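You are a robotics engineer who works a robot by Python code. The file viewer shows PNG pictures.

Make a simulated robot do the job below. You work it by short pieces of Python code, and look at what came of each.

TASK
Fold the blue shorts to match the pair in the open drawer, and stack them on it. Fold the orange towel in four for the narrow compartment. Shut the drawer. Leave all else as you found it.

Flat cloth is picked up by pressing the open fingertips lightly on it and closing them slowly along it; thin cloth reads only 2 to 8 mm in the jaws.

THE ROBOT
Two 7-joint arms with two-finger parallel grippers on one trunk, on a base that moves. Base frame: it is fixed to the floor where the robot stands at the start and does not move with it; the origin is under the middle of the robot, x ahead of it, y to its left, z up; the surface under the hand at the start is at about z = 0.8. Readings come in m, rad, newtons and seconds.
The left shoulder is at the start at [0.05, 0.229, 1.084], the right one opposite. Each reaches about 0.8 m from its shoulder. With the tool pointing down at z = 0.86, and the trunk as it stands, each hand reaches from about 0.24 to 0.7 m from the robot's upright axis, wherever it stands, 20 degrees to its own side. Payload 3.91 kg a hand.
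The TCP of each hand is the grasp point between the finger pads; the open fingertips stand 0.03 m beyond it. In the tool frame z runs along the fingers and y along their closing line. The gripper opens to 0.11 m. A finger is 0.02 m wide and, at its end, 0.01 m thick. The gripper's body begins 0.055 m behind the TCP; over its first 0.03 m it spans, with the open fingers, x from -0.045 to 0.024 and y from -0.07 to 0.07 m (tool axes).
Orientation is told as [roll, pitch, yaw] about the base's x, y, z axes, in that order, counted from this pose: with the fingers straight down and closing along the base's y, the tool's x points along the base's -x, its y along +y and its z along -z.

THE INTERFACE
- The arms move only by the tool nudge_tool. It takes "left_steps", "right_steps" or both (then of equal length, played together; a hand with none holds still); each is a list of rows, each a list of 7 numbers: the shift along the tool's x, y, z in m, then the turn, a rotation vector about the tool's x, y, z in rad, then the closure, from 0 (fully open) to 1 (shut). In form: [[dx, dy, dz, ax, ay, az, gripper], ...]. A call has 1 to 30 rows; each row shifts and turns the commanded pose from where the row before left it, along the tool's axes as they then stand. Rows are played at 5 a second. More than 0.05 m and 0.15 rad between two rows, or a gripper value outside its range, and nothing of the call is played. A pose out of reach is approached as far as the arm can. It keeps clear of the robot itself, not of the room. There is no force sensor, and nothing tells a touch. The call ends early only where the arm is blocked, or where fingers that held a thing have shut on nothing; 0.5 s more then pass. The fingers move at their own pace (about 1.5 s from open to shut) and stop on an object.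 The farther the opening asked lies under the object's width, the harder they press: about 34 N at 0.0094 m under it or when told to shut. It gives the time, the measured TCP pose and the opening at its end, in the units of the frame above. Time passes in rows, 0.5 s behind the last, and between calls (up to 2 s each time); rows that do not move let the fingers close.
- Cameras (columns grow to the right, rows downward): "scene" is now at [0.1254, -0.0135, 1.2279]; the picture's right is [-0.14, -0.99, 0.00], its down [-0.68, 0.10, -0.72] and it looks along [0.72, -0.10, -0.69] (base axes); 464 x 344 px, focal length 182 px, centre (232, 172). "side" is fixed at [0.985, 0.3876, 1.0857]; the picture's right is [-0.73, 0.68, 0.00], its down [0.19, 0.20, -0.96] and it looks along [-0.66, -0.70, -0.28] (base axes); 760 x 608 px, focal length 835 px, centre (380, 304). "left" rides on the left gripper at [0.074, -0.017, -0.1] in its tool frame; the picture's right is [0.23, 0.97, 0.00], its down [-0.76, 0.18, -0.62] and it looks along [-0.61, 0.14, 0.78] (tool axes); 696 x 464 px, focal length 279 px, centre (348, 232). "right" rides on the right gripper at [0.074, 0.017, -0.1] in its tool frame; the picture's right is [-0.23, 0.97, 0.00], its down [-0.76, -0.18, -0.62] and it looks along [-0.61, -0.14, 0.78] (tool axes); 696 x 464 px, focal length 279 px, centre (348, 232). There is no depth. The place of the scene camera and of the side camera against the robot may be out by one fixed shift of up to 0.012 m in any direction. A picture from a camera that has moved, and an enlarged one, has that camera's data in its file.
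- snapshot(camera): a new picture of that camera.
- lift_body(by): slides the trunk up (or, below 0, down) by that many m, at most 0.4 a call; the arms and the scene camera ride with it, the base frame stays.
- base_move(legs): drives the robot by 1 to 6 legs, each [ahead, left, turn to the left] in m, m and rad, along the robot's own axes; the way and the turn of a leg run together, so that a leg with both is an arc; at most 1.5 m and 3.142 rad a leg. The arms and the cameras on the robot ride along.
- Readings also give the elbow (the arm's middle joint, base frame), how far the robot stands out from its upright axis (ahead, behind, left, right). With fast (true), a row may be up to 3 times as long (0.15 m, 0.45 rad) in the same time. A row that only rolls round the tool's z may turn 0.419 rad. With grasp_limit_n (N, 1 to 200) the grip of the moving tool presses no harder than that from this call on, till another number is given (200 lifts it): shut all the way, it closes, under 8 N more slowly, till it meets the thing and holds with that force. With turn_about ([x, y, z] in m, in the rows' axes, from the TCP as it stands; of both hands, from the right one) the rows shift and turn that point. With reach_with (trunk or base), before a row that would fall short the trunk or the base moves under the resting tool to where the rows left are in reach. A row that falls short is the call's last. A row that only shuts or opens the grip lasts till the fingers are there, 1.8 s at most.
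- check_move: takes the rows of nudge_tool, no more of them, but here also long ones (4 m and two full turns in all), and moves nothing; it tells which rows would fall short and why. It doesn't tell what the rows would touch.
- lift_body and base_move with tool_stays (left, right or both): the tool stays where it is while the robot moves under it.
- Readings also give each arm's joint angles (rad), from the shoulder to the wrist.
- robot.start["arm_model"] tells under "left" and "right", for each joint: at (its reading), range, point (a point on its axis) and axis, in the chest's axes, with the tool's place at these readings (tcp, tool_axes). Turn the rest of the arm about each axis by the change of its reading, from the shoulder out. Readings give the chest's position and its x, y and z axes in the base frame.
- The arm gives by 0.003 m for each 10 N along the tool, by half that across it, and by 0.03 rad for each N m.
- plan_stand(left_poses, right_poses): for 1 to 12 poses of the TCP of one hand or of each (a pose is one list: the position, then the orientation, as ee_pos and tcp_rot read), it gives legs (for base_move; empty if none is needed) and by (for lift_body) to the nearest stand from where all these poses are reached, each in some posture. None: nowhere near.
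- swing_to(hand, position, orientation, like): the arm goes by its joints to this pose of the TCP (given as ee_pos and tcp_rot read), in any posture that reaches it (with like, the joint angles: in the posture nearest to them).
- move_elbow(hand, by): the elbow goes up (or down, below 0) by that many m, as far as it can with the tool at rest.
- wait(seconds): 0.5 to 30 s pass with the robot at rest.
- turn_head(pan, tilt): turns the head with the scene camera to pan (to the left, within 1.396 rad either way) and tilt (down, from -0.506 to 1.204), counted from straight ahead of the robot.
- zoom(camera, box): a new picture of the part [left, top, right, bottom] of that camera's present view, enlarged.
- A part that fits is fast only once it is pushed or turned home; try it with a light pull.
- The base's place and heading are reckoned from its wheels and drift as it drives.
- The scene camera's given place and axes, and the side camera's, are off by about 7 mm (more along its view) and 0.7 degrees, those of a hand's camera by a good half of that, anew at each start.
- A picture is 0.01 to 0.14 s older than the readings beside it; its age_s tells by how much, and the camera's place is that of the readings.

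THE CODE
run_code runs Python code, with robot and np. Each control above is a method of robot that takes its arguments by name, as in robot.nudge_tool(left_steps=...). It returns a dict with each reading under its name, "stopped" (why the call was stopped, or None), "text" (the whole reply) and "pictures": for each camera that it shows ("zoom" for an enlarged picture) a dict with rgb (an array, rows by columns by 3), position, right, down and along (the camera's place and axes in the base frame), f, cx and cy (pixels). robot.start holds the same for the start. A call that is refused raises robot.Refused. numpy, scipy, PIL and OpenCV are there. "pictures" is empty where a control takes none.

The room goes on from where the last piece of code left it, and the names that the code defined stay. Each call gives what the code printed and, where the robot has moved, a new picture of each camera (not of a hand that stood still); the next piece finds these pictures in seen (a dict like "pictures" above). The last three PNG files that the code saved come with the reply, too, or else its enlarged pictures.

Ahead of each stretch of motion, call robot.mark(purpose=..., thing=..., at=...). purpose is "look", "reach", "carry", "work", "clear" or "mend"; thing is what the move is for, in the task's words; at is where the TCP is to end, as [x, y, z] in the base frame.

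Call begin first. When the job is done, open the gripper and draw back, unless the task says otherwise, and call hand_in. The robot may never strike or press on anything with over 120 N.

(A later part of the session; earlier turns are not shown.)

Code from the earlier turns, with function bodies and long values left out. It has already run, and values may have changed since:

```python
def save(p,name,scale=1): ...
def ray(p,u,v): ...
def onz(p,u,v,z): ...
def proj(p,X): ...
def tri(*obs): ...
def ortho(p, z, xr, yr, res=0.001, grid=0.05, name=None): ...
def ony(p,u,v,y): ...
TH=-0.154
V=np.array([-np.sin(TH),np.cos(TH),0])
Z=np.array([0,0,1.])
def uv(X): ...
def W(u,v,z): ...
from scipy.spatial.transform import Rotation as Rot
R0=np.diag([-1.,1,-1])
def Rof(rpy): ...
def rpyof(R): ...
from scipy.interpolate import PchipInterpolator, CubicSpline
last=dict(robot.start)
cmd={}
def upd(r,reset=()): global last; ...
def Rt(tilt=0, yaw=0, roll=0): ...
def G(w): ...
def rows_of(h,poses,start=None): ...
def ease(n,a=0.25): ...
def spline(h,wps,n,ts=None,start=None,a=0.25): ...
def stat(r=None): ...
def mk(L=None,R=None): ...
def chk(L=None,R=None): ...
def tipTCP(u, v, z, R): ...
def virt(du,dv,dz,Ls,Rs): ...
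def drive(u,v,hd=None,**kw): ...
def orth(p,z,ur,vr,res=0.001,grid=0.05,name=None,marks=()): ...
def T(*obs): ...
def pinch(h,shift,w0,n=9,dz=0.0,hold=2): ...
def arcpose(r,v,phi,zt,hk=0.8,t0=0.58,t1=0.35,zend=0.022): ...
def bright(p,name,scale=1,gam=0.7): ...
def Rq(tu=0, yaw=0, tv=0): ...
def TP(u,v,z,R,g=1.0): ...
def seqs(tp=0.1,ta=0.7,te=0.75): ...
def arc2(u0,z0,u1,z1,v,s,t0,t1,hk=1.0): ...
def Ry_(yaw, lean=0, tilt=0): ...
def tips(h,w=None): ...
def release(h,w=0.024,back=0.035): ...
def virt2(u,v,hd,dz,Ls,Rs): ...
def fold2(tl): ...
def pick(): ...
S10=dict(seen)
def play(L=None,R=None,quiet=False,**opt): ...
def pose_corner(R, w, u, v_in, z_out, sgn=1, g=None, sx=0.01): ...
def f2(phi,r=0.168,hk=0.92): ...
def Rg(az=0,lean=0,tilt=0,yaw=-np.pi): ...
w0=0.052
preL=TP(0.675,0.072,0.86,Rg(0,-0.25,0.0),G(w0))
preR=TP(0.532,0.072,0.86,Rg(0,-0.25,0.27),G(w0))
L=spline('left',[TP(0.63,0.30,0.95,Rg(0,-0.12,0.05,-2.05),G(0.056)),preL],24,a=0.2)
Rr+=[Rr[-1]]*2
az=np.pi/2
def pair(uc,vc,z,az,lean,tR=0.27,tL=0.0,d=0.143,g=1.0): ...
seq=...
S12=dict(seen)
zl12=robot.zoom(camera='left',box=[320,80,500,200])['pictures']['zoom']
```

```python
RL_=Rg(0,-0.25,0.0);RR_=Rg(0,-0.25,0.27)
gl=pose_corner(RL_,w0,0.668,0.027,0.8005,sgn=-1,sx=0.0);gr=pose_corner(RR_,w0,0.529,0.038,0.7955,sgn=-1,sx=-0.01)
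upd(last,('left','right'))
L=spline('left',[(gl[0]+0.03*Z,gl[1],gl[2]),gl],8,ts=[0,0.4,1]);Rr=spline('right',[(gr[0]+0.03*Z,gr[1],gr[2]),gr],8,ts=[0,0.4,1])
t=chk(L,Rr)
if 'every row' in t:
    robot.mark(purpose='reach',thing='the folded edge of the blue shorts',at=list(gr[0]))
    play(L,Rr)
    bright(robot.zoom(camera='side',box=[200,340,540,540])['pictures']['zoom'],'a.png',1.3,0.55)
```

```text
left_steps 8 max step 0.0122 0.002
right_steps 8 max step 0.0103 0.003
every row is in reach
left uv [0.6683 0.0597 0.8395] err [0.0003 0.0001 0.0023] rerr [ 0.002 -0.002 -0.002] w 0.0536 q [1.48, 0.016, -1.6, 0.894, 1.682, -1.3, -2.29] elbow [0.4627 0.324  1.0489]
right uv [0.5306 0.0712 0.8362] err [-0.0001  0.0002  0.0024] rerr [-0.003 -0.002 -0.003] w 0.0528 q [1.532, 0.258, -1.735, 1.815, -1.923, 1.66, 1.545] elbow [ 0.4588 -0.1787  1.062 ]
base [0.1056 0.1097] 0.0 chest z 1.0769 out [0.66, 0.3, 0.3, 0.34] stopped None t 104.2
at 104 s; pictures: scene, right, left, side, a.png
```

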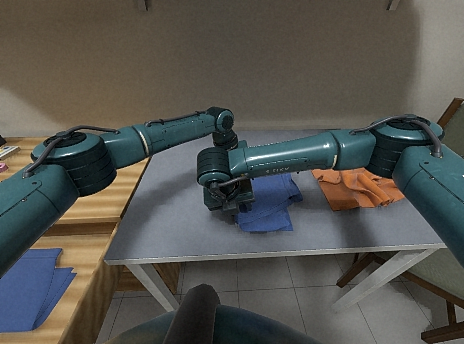

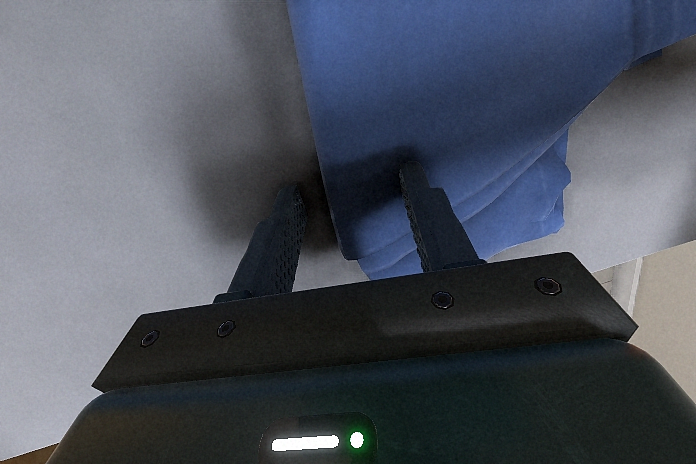

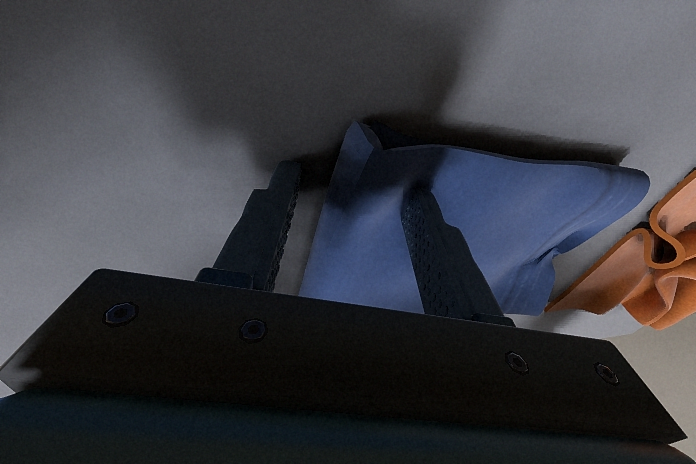

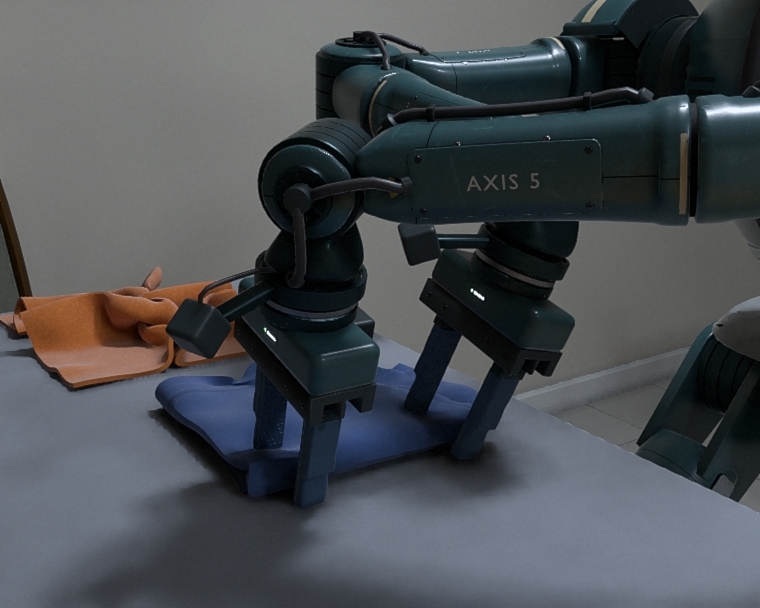

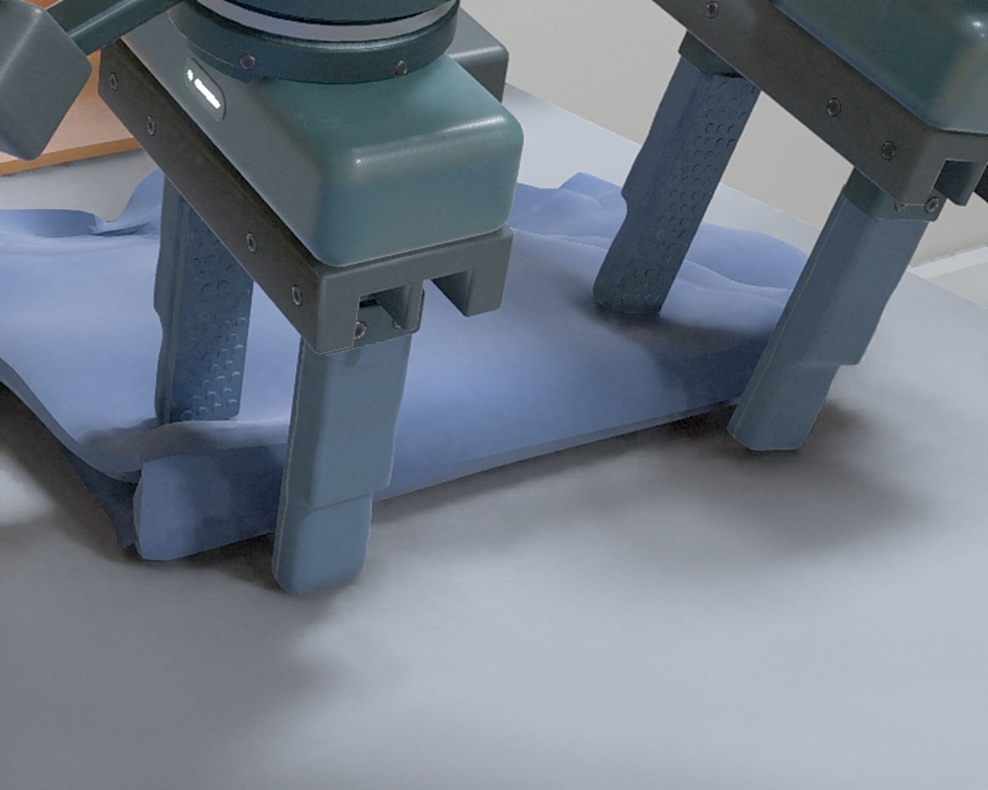

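```python
def scoop(h,Rf,ws,w_start,sgn,sx,dh,lmax,wend,ease_z=0.0008):
    p,R,g=cmd[h];ci=p+R@np.array([sx,-sgn*w_start/2,0.03]);out=[]
    for w in ws:
        ln=min(lmax,np.arcsin(min(0.99,dh/(w+0.005))));R2=Rf(ln);we=max(w,wend)
        out.append((ci+ease_z*Z-R2@np.array([sx,-sgn*we/2,0.03]),R2,G(w)))
    return out+[(out[-1][0],out[-1][1],1.0)]*2
ws=[0.047,0.042,0.037,0.032,0.027,0.022,0.017,0.012,0.006]
dh=0.057*np.sin(0.25)
L=scoop('left',lambda l:Rg(0,-l,0.0),ws,w0,-1,0.0,dh,0.45,0.012);Rr=scoop('right',lambda l:Rg(0,-l,0.27),ws,w0,-1,-0.01,dh,0.45,0.012)
t=chk(L,Rr)
if 'every row' in t:
    robot.mark(purpose='work',thing='pinch the folded edge of the blue shorts',at=list(Rr[-1][0]))
    play(L,Rr)
    bright(robot.zoom(camera='side',box=[200,340,540,540])['pictures']['zoom'],'a.png',1.3,0.55)
    bright(robot.zoom(camera='left',box=[250,80,490,250])['pictures']['zoom'],'b.png',1.2,0.5)
    bright(robot.zoom(camera='right',box=[250,90,490,290])['pictures']['zoom'],'c.png',1.2,0.5)
```

```text
left_steps 11 max step 0.0025 0.059
right_steps 11 max step 0.0025 0.059
every row is in reach
left uv [0.668  0.0468 0.8403] err [0.     0.0014 0.0005] rerr [-0.001 -0.004 -0.002] w 0.0106 q [1.435, 0.091, -1.529, 0.972, 1.745, -1.176, -2.33] elbow [0.462 0.348 1.03 ]
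right uv [0.5305 0.0579 0.8374] err [-0.0001  0.0007  0.0012] rerr [ 0.001 -0.004  0.001] w 0.0072 q [1.628, 0.171, -1.848, 1.763, -1.838, 1.742, 1.536] elbow [ 0.4628 -0.1517  1.083 ]
base [0.1056 0.1097] 0.0 chest z 1.0709 out [0.66, 0.3, 0.3, 0.32] stopped None t 107.7
at 108 s; pictures: scene, right, left, side, a.png, b.png, c.png
```

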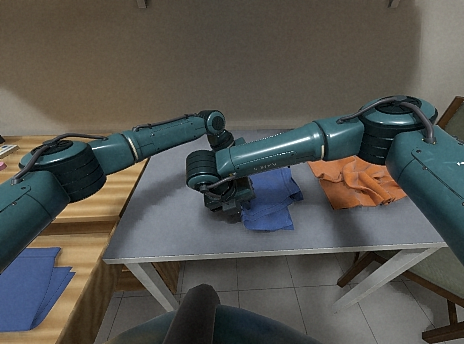

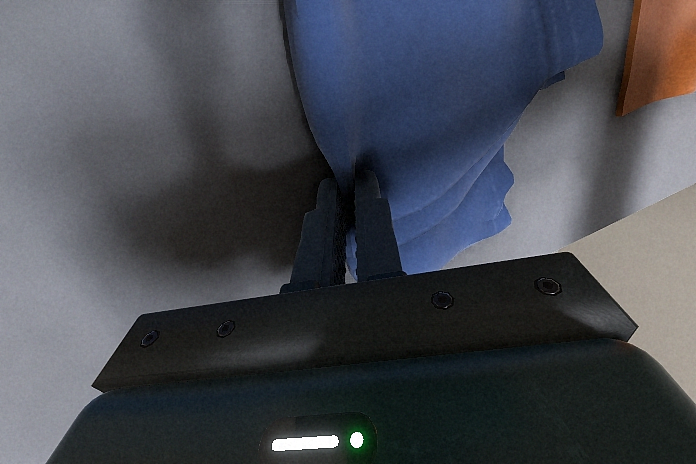

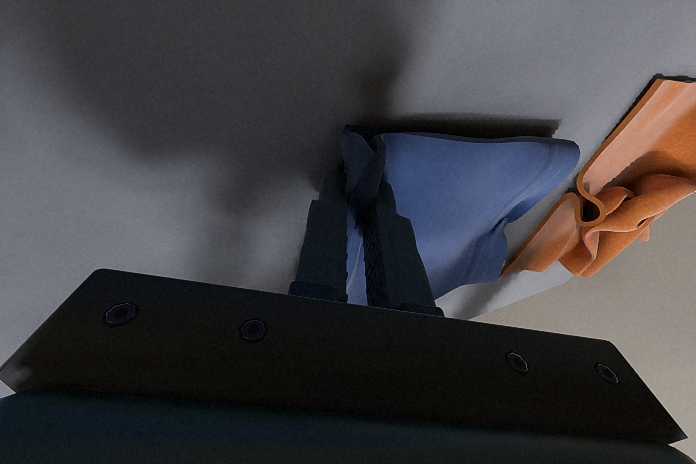

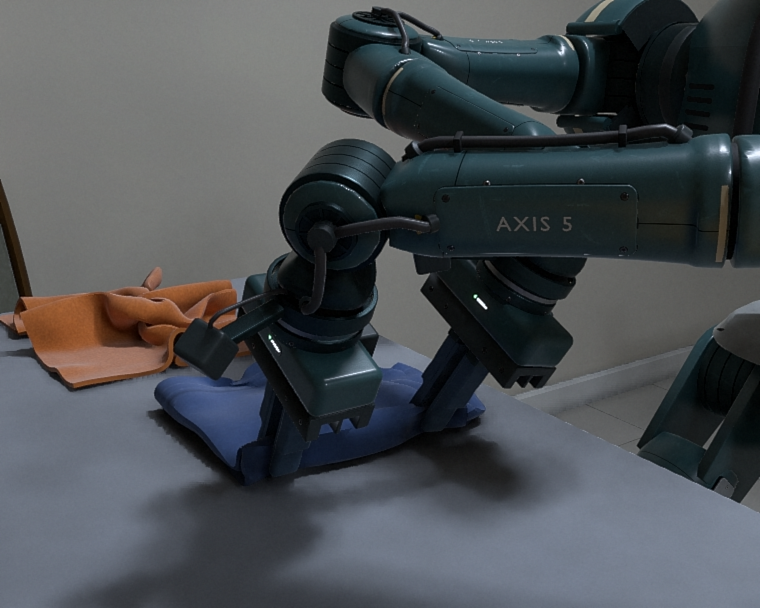

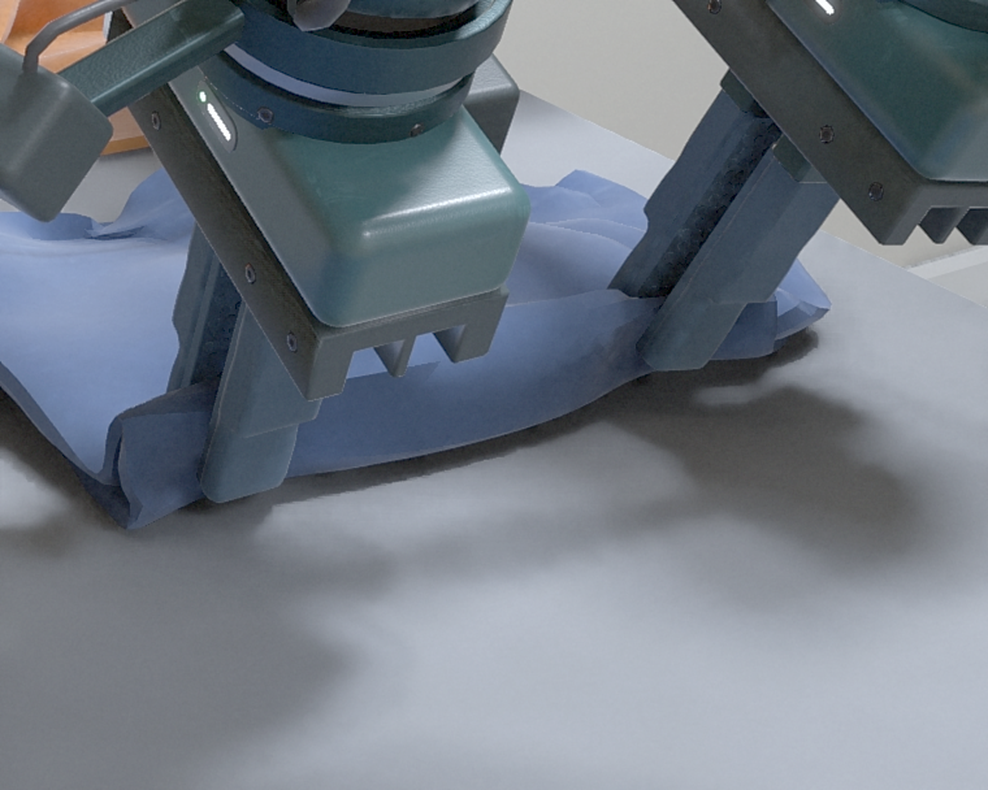

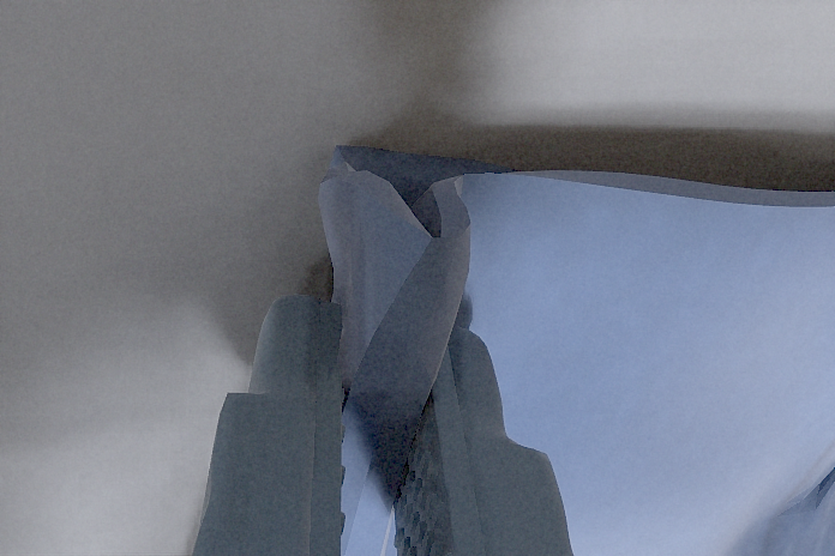

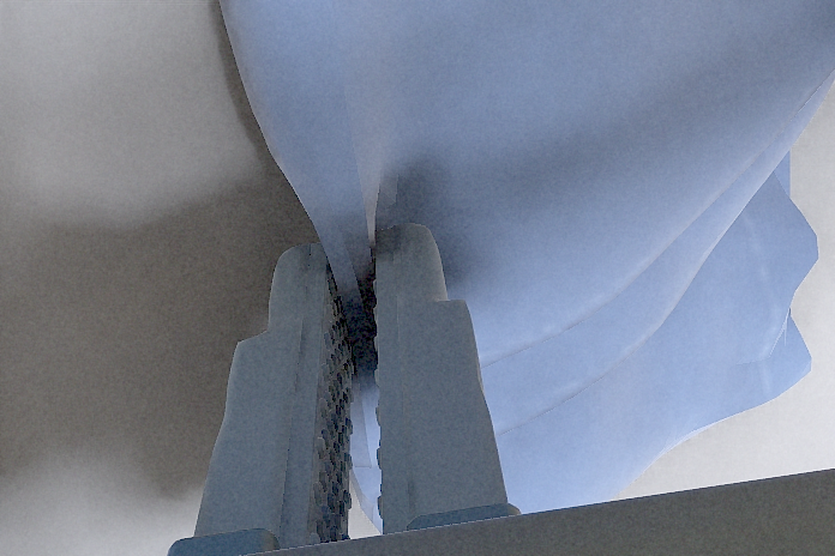

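```python
def tipof(h):
    p,R,g=cmd[h];return uv(p+R@np.array([0,0,0.03]))
tl_,tr_=tipof('left'),tipof('right');print(tl_,tr_)
dvec=tl_-tr_;cen=(tl_+tr_)/2
def pair(uc,vc,z,az,lean,g=1.0,tR=0.27,tL=0.0,k=1.0):
    c,s=np.cos(az),np.sin(az);a=np.array([c*dvec[0]-s*dvec[1],s*dvec[0]+c*dvec[1],dvec[2]])/2*k
    C=np.array([uc,vc,z])
    return TP(*(C+a),Rg(az,lean,tL),g),TP(*(C-a),Rg(az,lean,tR),g)
def pspline(wps,n,start,ts=None,a=0.25):
    P=np.array([start]+wps,float)
    if ts is None: ts=np.r_[0,np.cumsum(np.maximum(np.linalg.norm(np.diff(P[:,:3],axis=0),axis=1),np.linalg.norm(np.diff(P[:,3:5],axis=0),axis=1)/4)+1e-4)]
    ts=np.array(ts,float);f=PchipInterpolator(ts/ts[-1],P);o=[pair(*f(s)) for s in ease(n,a)]
    return [x[0] for x in o],[x[1] for x in o]
st0=[cen[0],cen[1],cen[2],0,-0.45]
st1=[0.585,0.03,0.93,0.05,-0.40]
L,Rr=pspline([[cen[0]-0.003,cen[1]-0.008,0.86,0,-0.45],st1],10,st0)
st2=[0.52,0.11,1.04,np.pi/2,-0.2]
L2,R2=pspline([[0.565,0.05,1.015,0.3,-0.3],st2],20,st1)
t=chk(L+L2,Rr+R2)
if 'every row' in t:
    robot.mark(purpose='carry',thing='the folded blue shorts',at=list(R2[-1][0]))
    play(L,Rr)
```

```text
[0.668  0.0324 0.8128] [0.5386 0.0446 0.8102]
left_steps 30 max step 0.0265 0.111
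right_steps 30 max step 0.0251 0.111
every row is in reach
left uv [0.6492 0.0397 0.9592] err [-0.0001  0.0008  0.0003] rerr [-0.001  0.002  0.001] w 0.0103 q [1.641, 0.096, -1.463, 1.075, 1.784, -1.361, -2.117] elbow [0.4639 0.3492 1.0941]
right uv [0.5111 0.0439 0.9551] err [-0.0004  0.0002 -0.0002] rerr [-0.002 -0.006 -0.   ] w 0.0072 q [1.991, 0.26, -1.813, 1.915, -1.524, 1.705, 1.477] elbow [ 0.4347 -0.1794  1.1901]
base [0.1056 0.1097] 0.0 chest z 1.07 out [0.64, 0.3, 0.31, 0.35] stopped None t 110.1
at 110 s; pictures: scene, right, left, side
```

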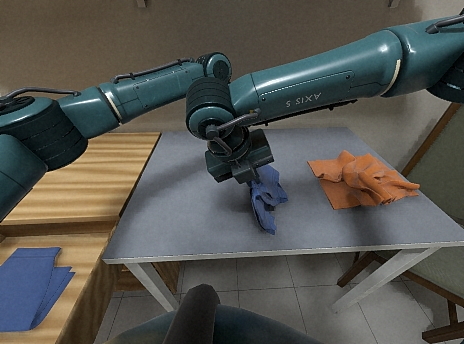

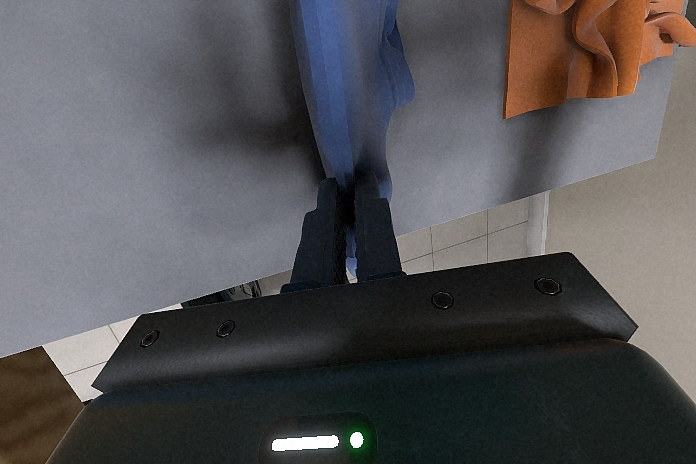

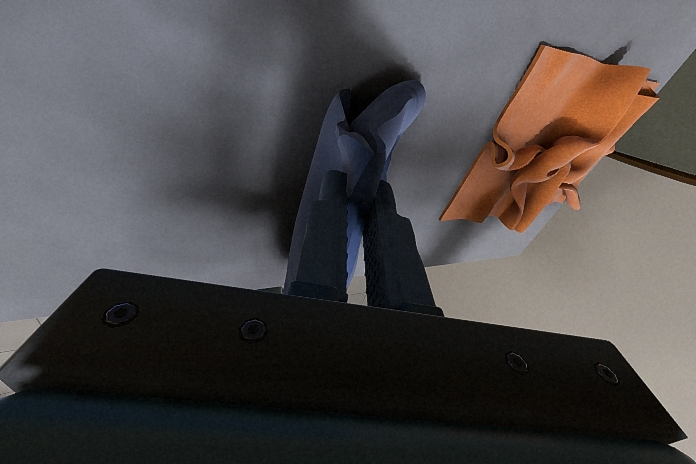

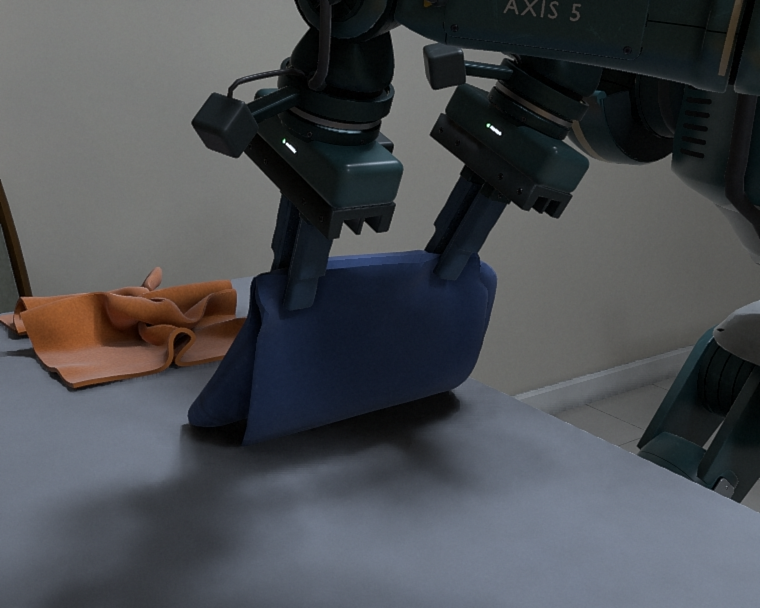

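```python
play(L2,R2)
def onv(p,a,b,v):
    o,d=ray(p,a,b);t=(v-o@V)/(d@V);return uv(o+d*t)
for a,b in ((80,128),(107,130),(130,25),(150,30),(10,90)):
    print((a,b),onv(S10['left'],a,b,0.11+0.06)-np.array([0.1056,0,0]))
```

```text
left uv [0.5196 0.1746 1.0711] err [-0.0005 -0.0001  0.0004] rerr [-0.008 -0.008  0.002] w 0.0091 q [2.114, 0.471, -1.597, 1.803, 1.89, -1.618, -0.232] elbow [0.3987 0.4627 1.2172]
right uv [0.5067 0.039  1.067 ] err [-0.0015  0.0017 -0.    ] rerr [ 0.006 -0.003  0.001] w 0.0061 q [1.897, 0.653, -1.358, 1.948, -1.304, 1.531, -0.234] elbow [ 0.3983 -0.2914  1.157 ]
base [0.1056 0.1097] 0.0 chest z 1.0706 out [0.46, 0.3, 0.41, 0.47] stopped None t 115.0
(80, 128) [0.2422 0.17   0.6444]
(107, 130) [0.2633 0.17   0.6159]
(130, 25) [0.1279 0.17   0.2454]
(150, 30) [0.1497 0.17   0.1934]
(10, 90) [0.1663 0.17   0.649 ]
at 115 s; pictures: scene, right, left, side
```

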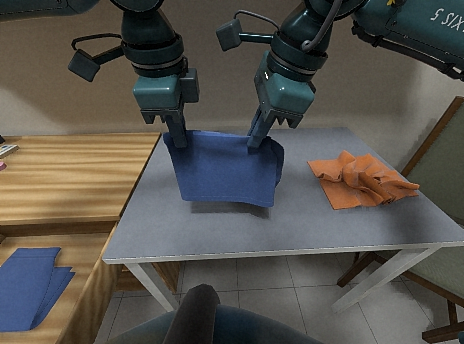

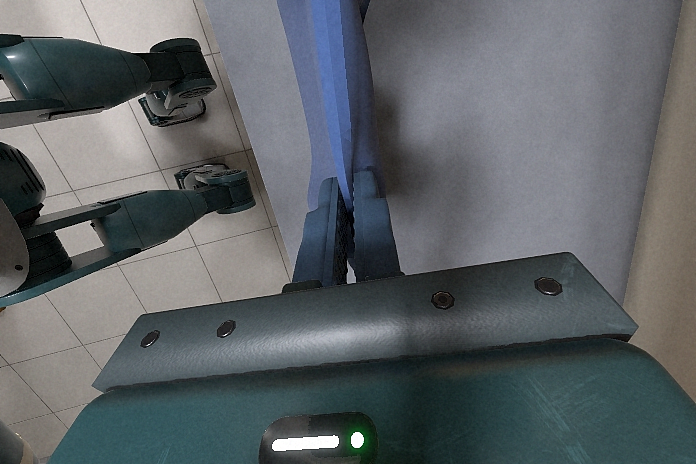

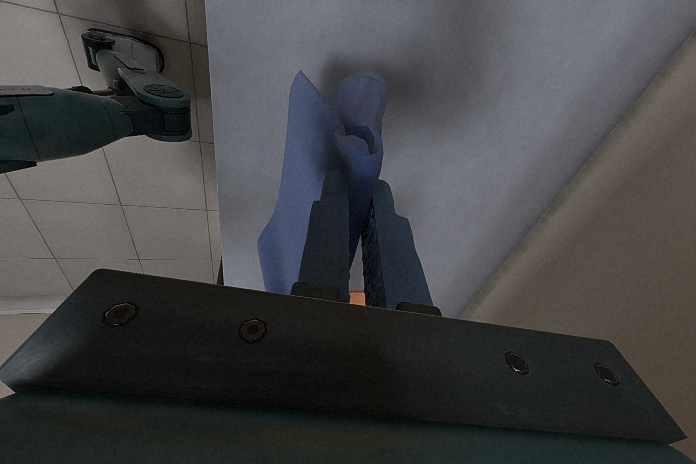

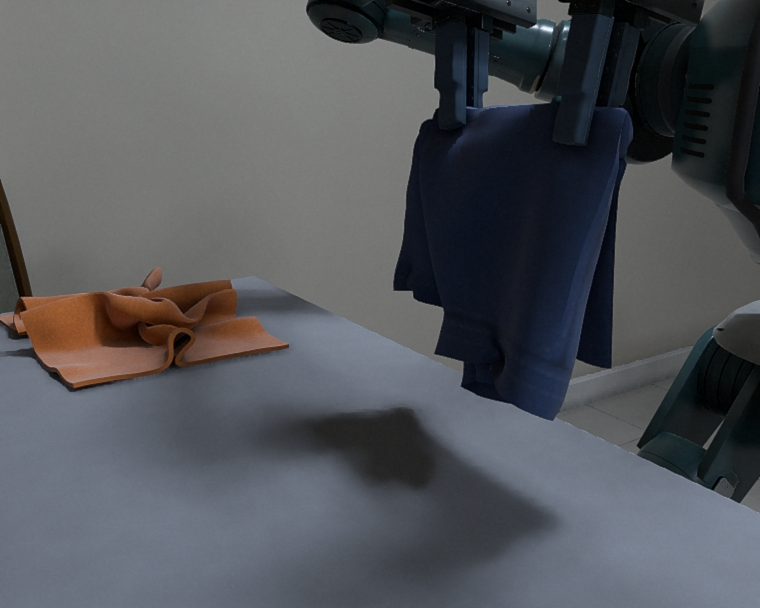

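```python
robot.mark(purpose='carry',thing='the folded blue shorts to the drawer',at=list(W(0.24,0.62,1.07)))
r=robot.base_move(legs=[[-0.27,0.13,0.0],[0.0,0.44,0.0]]);upd(r,('left','right'));stat()
```

```text
left uv [0.2484 0.733  1.071 ] err [0. 0. 0.] rerr [0. 0. 0.] w 0.0091 q [2.114, 0.471, -1.597, 1.806, 1.888, -1.616, -0.229] elbow [0.1288 1.0218 1.217 ]
right uv [0.2356 0.5974 1.0672] err [0. 0. 0.] rerr [0. 0. 0.] w 0.0061 q [1.897, 0.649, -1.358, 1.944, -1.302, 1.532, -0.239] elbow [0.1254 0.2684 1.1581]
base [-0.167   0.6707] -0.01 chest z 1.0707 out [0.46, 0.3, 0.41, 0.46] stopped None t 121.4
at 121 s; pictures: scene, right, left, side
```

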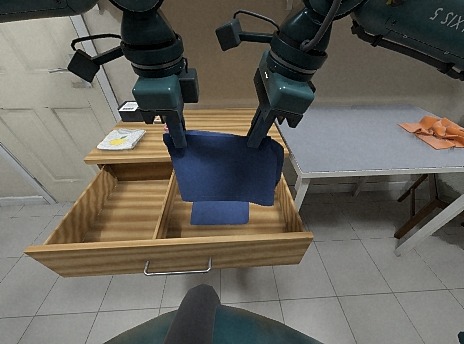

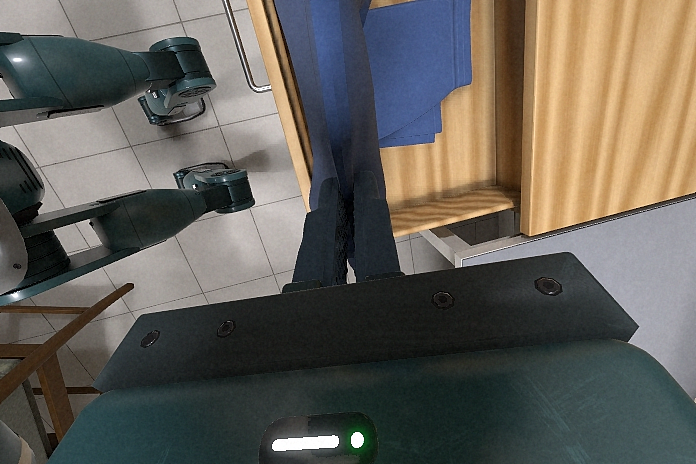

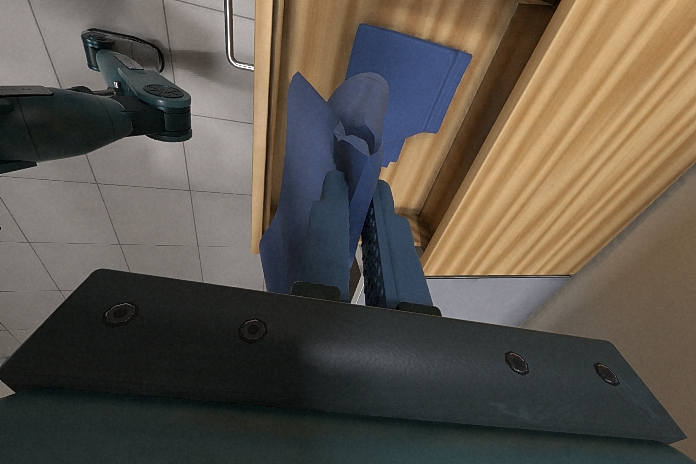

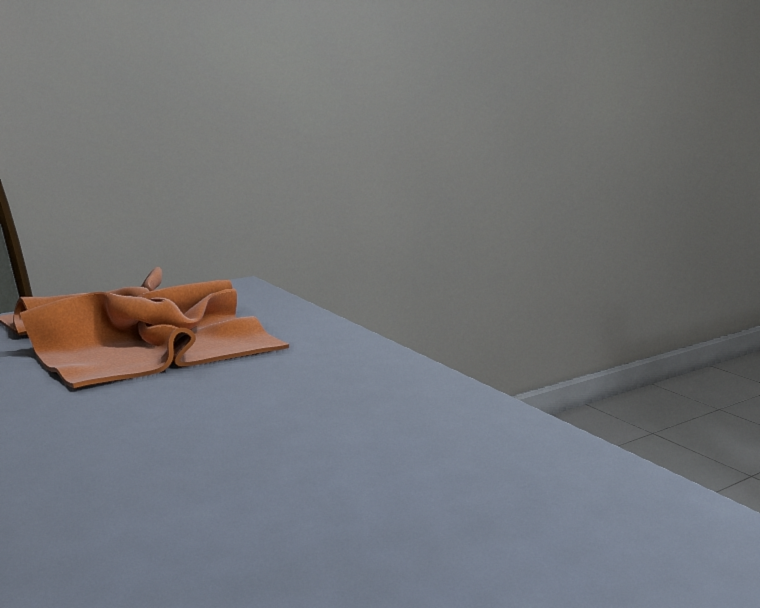

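```python
S13=dict(seen);sc,lf,rt=S13['scene'],S13['left'],S13['right']
print('fold spine',T((lf,361,24),(sc,191,224)))
print('waist outer',T((lf,437,133),(rt,471,84)))
for z_ in (0.65,0.66): print(z_,'fold spine',uv(onz(lf,361,24,z_)),'waist spine',uv(onz(lf,472,54,z_)),'waist outer',uv(onz(rt,471,84,z_)),'hem',uv(onz(rt,441,131,z_)),uv(onz(rt,434,143,z_)),'scene fold',uv(onz(sc,191,224,z_)),uv(onz(sc,248,223,z_)))
print('handle root R',T((lf,253,68),(rt,270,88),(sc,210,260)))
print('handle bend R',T((lf,231,63),(rt,254,88),(sc,209,270)))
print('front panel top right outer',T((lf,252,253),(sc,313,237)))
print('cab top corner',T((lf,425,276),(rt,532,235)),uv(onz(lf,425,276,0.8)),uv(onz(rt,532,235,0.8)))
print('table corner',uv(onz(rt,462,258,0.797)),uv(onz(sc,303,172,0.8)))
zd=robot.zoom(camera='scene',box=[15,140,195,290])['pictures']['zoom'];bright(zd,'a.png',2,0.8)
zd2=robot.zoom(camera='scene',box=[140,170,330,290])['pictures']['zoom'];bright(zd2,'b.png',2,0.8)
print('chair',uv(onz(rt,133,286,0)),uv(onz(rt,133,286,0.45)),uv(onz(rt,90,388,0)),uv(onz(rt,60,460,0.0)))
```

```text
fold spine (array([0.3484, 0.793 , 0.6293]), array([0.003, 0.003]))
waist outer (array([0.5466, 0.649 , 0.6425]), array([0.0058, 0.0058]))
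0.65 fold spine [0.3447 0.7912 0.65  ] waist spine [0.5501 0.7931 0.65  ] waist outer [0.5358 0.6476 0.65  ] hem [0.4717 0.5799 0.65  ] [0.4557 0.5614 0.65  ] scene fold [0.3329 0.7908 0.65  ] [0.3255 0.587  0.65  ]
0.66 fold spine [0.3421 0.7915 0.66  ] waist spine [0.5435 0.7933 0.66  ] waist outer [0.53   0.6475 0.66  ] hem [0.4671 0.5811 0.66  ] [0.4514 0.5629 0.66  ] scene fold [0.3264 0.7886 0.66  ] [0.3191 0.5883 0.66  ]
handle root R (array([0.189 , 0.7112, 0.6873]), array([0.0037, 0.0017, 0.0043]))
handle bend R (array([0.1624, 0.7137, 0.6895]), array([0.004 , 0.0025, 0.004 ]))
front panel top right outer (array([0.1955, 0.4366, 0.7829]), array([0.007, 0.007]))
cab top corner (array([0.5317, 0.4176, 0.8277]), array([0.0105, 0.0105])) [0.5729 0.3822 0.8   ] [0.5413 0.4006 0.8   ]
table corner [0.4205 0.3913 0.797 ] [0.4213 0.3913 0.8   ]
chair [-0.69    0.1796  0.    ] [-0.3409  0.3555  0.45  ] [-1.1378 -0.2864  0.    ] [-1.5259 -0.6926  0.    ]
at 121 s; pictures: a.png, b.png
```

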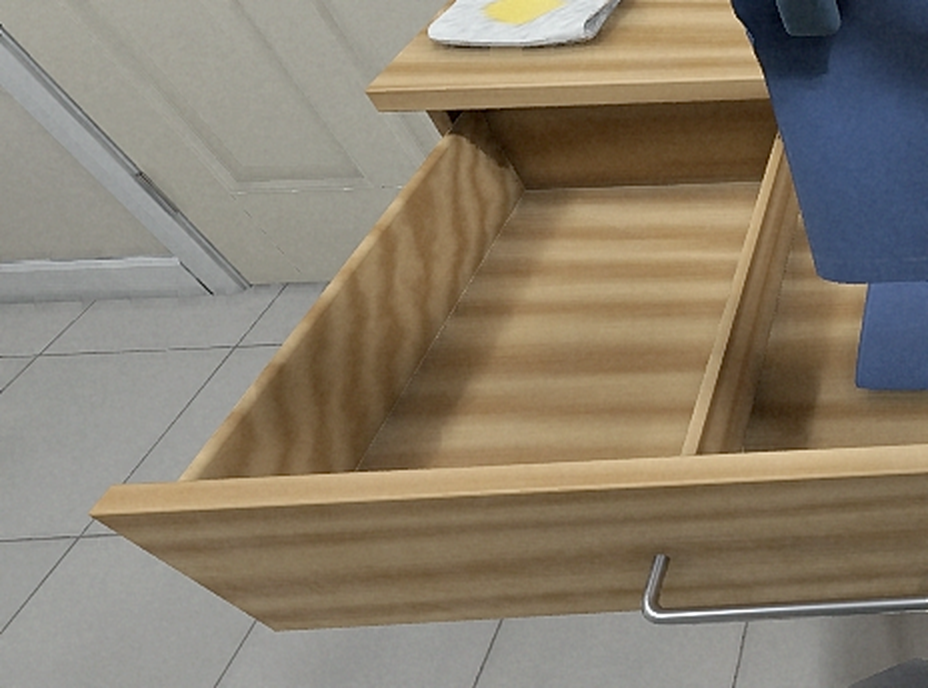

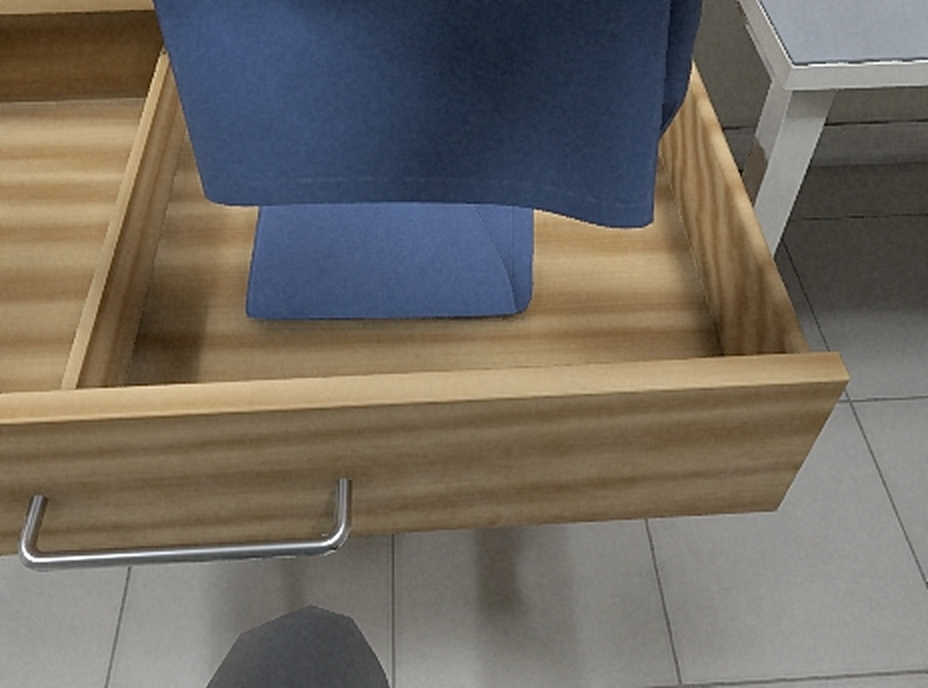

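```python
for z_ in (0.76,0.77,0.78):
    print(z_,'panel outer/inner L',uv(onz(lf,255,60,z_)),uv(onz(lf,272,60,z_)),'scene',uv(onz(zd2,847/2,381/2,z_)),uv(onz(zd2,838/2,352/2,z_)),'left end',uv(onz(zd,45,257,z_)))
for z_ in (0.63,0.64):
    print(z_,'div floor',uv(onz(zd2,125/2,386/2,z_)),uv(onz(zd2,150/2,280/2,z_)),'left wall floor',uv(onz(zd,357/2,470/2,z_)),uv(onz(zd,525/2,189/2,z_)),'back',uv(onz(zd,760/2,182/2,z_)),'right wall',uv(onz(zd2,724/2,356/2,z_)))
for z_ in (0.72,0.735,0.75):
    print(z_,'div top',uv(onz(zd2,75/2,388/2,z_)),uv(onz(zd2,62/2,388/2,z_)),uv(onz(zd2,165/2,52/2,z_)),'left wall top',uv(onz(zd,192/2,482/2,z_)),uv(onz(zd,455/2,135/2,z_)))
print('cab left corner',uv(onz(zd,366/2,93/2,0.8)))
tl_,tr_=tipof('left'),tipof('right');print(tl_,tr_)
c_=(tl_+tr_)/2
az=np.pi/2
s0=[c_[0],c_[1],c_[2],az-0.01,-0.2];s1=[0.495,0.696,0.865,az,-0.55]
L,Rr=pspline([[0.39,0.688,0.99,az,-0.38],s1],16,s0)
s2=[0.352,0.696,0.678,az,-0.38]
L2,R2=pspline([[0.503,0.696,0.835,az,-0.58],[0.472,0.696,0.785,az,-0.58],[0.41,0.696,0.725,az,-0.5],s2],14,s1)
chk(L+L2,Rr+R2);
```

```text
0.76 panel outer/inner L [0.1968 0.7326 0.76  ] [0.2164 0.7365 0.76  ] scene [0.2    0.4307 0.76  ] [0.2177 0.4289 0.76  ] left end [0.2028 1.183  0.76  ]
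0.77 panel outer/inner L [0.1971 0.7345 0.77  ] [0.2163 0.7383 0.77  ] scene [0.1948 0.4359 0.77  ] [0.2121 0.4341 0.77  ] left end [0.1975 1.1717 0.77  ]
0.78 panel outer/inner L [0.1975 0.7363 0.78  ] [0.2161 0.74   0.78  ] scene [0.1896 0.441  0.78  ] [0.2065 0.4392 0.78  ] left end [0.1922 1.1604 0.78  ]
0.63 div floor [0.2929 0.8766 0.63  ] [0.3817 0.8764 0.63  ] left wall floor [0.2946 1.1588 0.63  ] [0.5934 1.1577 0.63  ] back [0.5904 0.9225 0.63  ] right wall [0.292  0.4461 0.63  ]
0.64 div floor [0.2872 0.873  0.64  ] [0.3746 0.8728 0.64  ] left wall floor [0.2889 1.1504 0.64  ] [0.5827 1.1493 0.64  ] back [0.5797 0.9181 0.64  ] right wall [0.2864 0.4498 0.64  ]
0.72 div top [0.2425 0.8738 0.72  ] [0.2429 0.8816 0.72  ] [0.5513 0.8768 0.72  ] left wall top [0.2413 1.1811 0.72  ] [0.5732 1.176  0.72  ]
0.735 div top [0.234  0.8675 0.735 ] [0.2345 0.875  0.735 ] [0.5335 0.8704 0.735 ] left wall top [0.2328 1.1656 0.735 ] [0.5548 1.1606 0.735 ]
0.75 div top [0.2256 0.8612 0.75  ] [0.226  0.8685 0.75  ] [0.5157 0.864  0.75  ] left wall top [0.2244 1.15   0.75  ] [0.5363 1.1452 0.75  ]
cab left corner [0.5336 1.1921 0.8   ]
[0.2547 0.7328 1.0417] [0.2414 0.6055 1.0389]
left_steps 30 max step 0.0249 0.034
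right_steps 30 max step 0.0249 0.034
every row is in reach
at 121 s; pictures: scene, side
```

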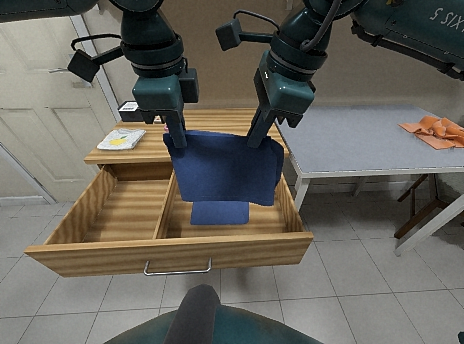

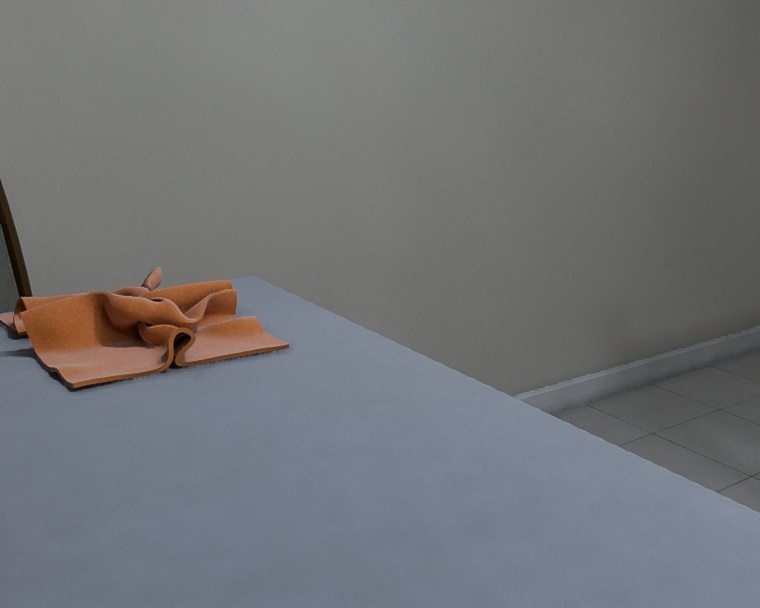

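```python
s1=[0.482,0.696,0.862,az,-0.55]
L,Rr=pspline([[0.385,0.688,0.985,az,-0.38],s1],16,s0)
robot.mark(purpose='carry',thing='the folded blue shorts onto the pair in the drawer',at=list(R2[-1][0]))
play(L,Rr);
```

```text
left uv [0.4716 0.7604 0.8897] err [-0.0008 -0.0002  0.0008] rerr [-0.006  0.005  0.002] w 0.0087 q [1.714, 0.344, -1.864, 1.307, 1.279, -1.073, -0.468] elbow [0.1801 0.9853 1.1071]
right uv [0.4594 0.6256 0.886 ] err [-0.0014  0.0023  0.0006] rerr [ 0.005 -0.     0.005] w 0.0061 q [1.538, 0.394, -1.611, 1.354, -1.901, 0.977, -0.59] elbow [0.1751 0.3398 1.06  ]
base [-0.167   0.6709] -0.009 chest z 1.0703 out [0.67, 0.3, 0.39, 0.39] stopped None t 125.1
at 125 s; pictures: scene, right, left, side
```

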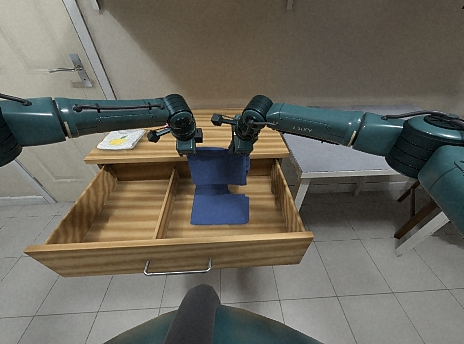

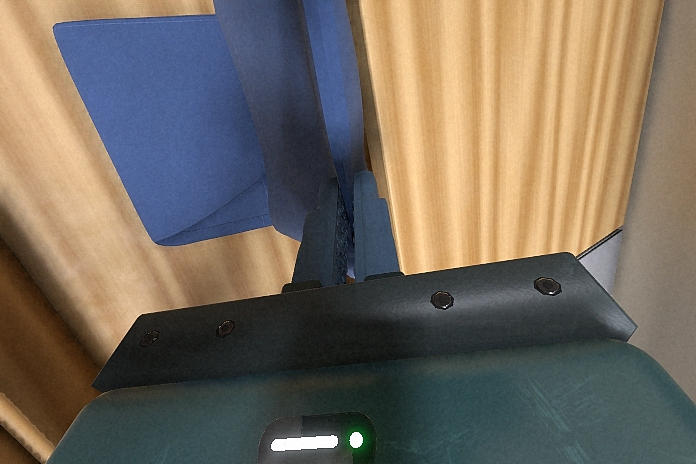

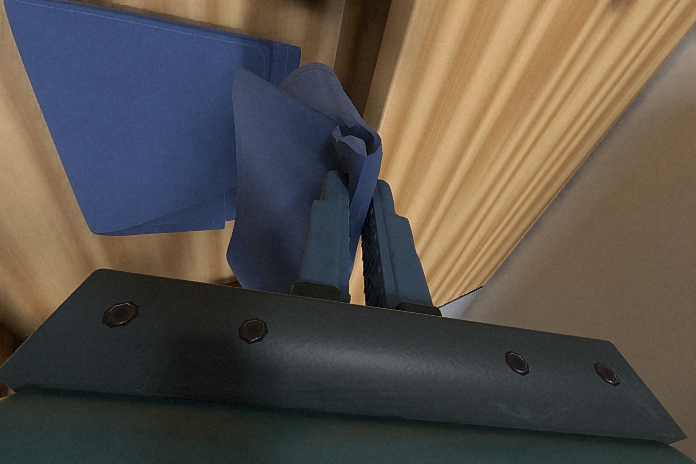

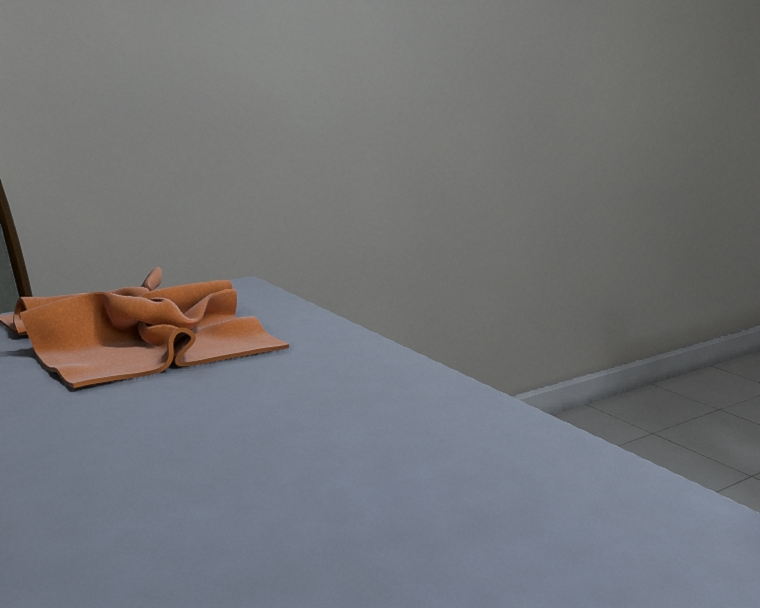

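```python
S14=dict(seen);sc,lf,rt=S14['scene'],S14['left'],S14['right']
zq=robot.zoom(camera='scene',box=[170,138,280,232])['pictures']['zoom'];bright(zq,'a.png',2,0.6)
zq2=robot.zoom(camera='left',box=[200,30,420,200])['pictures']['zoom'];bright(zq2,'b.png',1.3,0.6)
print('model fold spine',T((rt,54,27),(S13['left'],361,24)),'model waist spine',T((lf,300,46),(S13['left'],472,54)))
print('hem inner',T((lf,236,69),(sc,194,184)))
print('waist spine',T((lf,305,68),(sc,195.5,193)))
```

```text
model fold spine (array([0.3465, 0.791 , 0.6431]), array([0., 0.])) model waist spine (array([0.5454, 0.7933, 0.6569]), array([0.0001, 0.0001]))
hem inner (array([0.4656, 0.7817, 0.7206]), array([0.0028, 0.0028]))
waist spine (array([0.5589, 0.7843, 0.5967]), array([0.0289, 0.0289]))
at 127 s; pictures: a.png, b.png
```

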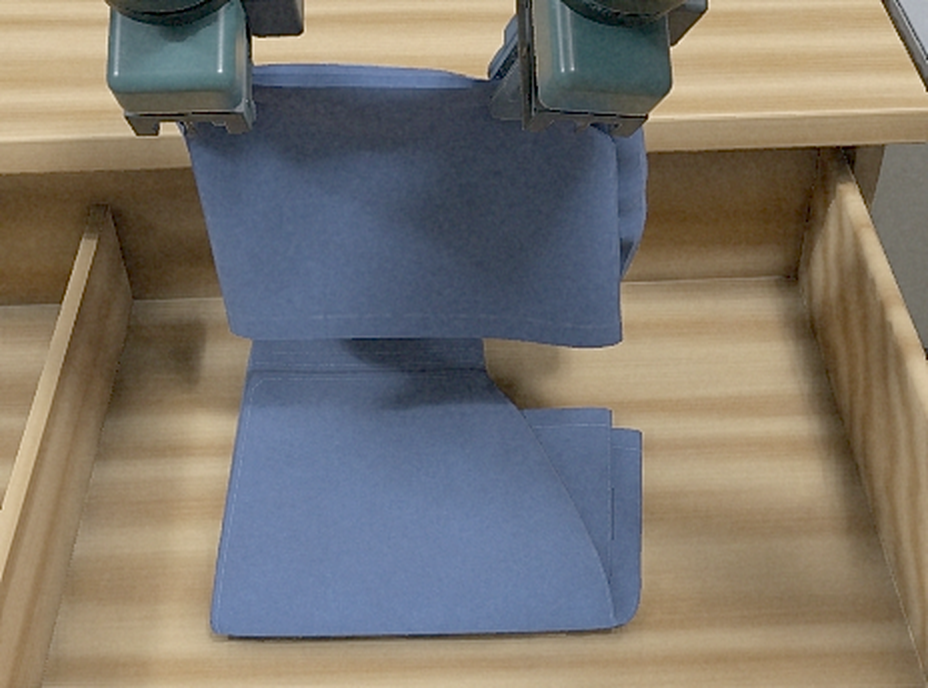

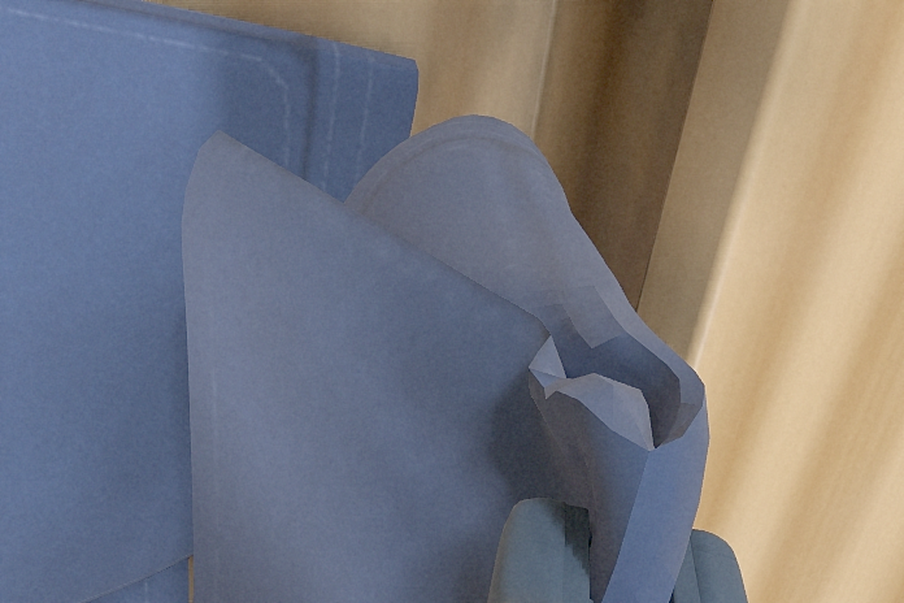

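```python
s2=[0.360,0.695,0.676,az,-0.5]
L2,R2=pspline([[0.496,0.696,0.803,az,-0.6],[0.462,0.696,0.752,az,-0.62],[0.41,0.695,0.708,az,-0.58],s2],18,s1,a=0.2)
t=chk(L2,R2)
if 'every row' in t:
    play(L2,R2)
    zq=robot.zoom(camera='scene',box=[165,160,290,250])['pictures']['zoom'];bright(zq,'a.png',2,0.6)
```

```text
left_steps 18 max step 0.0178 0.022
right_steps 18 max step 0.0178 0.022
every row is in reach
left uv [0.3517 0.7588 0.7034] err [-0.     -0.0009 -0.0002] rerr [-0.005  0.002  0.002] w 0.0087 q [1.433, 0.403, -2.047, 1.62, 0.813, -0.99, 0.042] elbow [0.1723 1.0032 1.0221]
right uv [0.3403 0.6236 0.7007] err [0.0002 0.0013 0.0006] rerr [ 0.005 -0.    -0.   ] w 0.0061 q [1.199, 0.49, -1.761, 1.641, -2.424, 0.855, -0.15] elbow [0.1431 0.3115 0.9649]
base [-0.1669  0.6709] -0.009 chest z 1.0711 out [0.54, 0.3, 0.4, 0.42] stopped None t 130.6
at 131 s; pictures: scene, right, left, side, a.png
```

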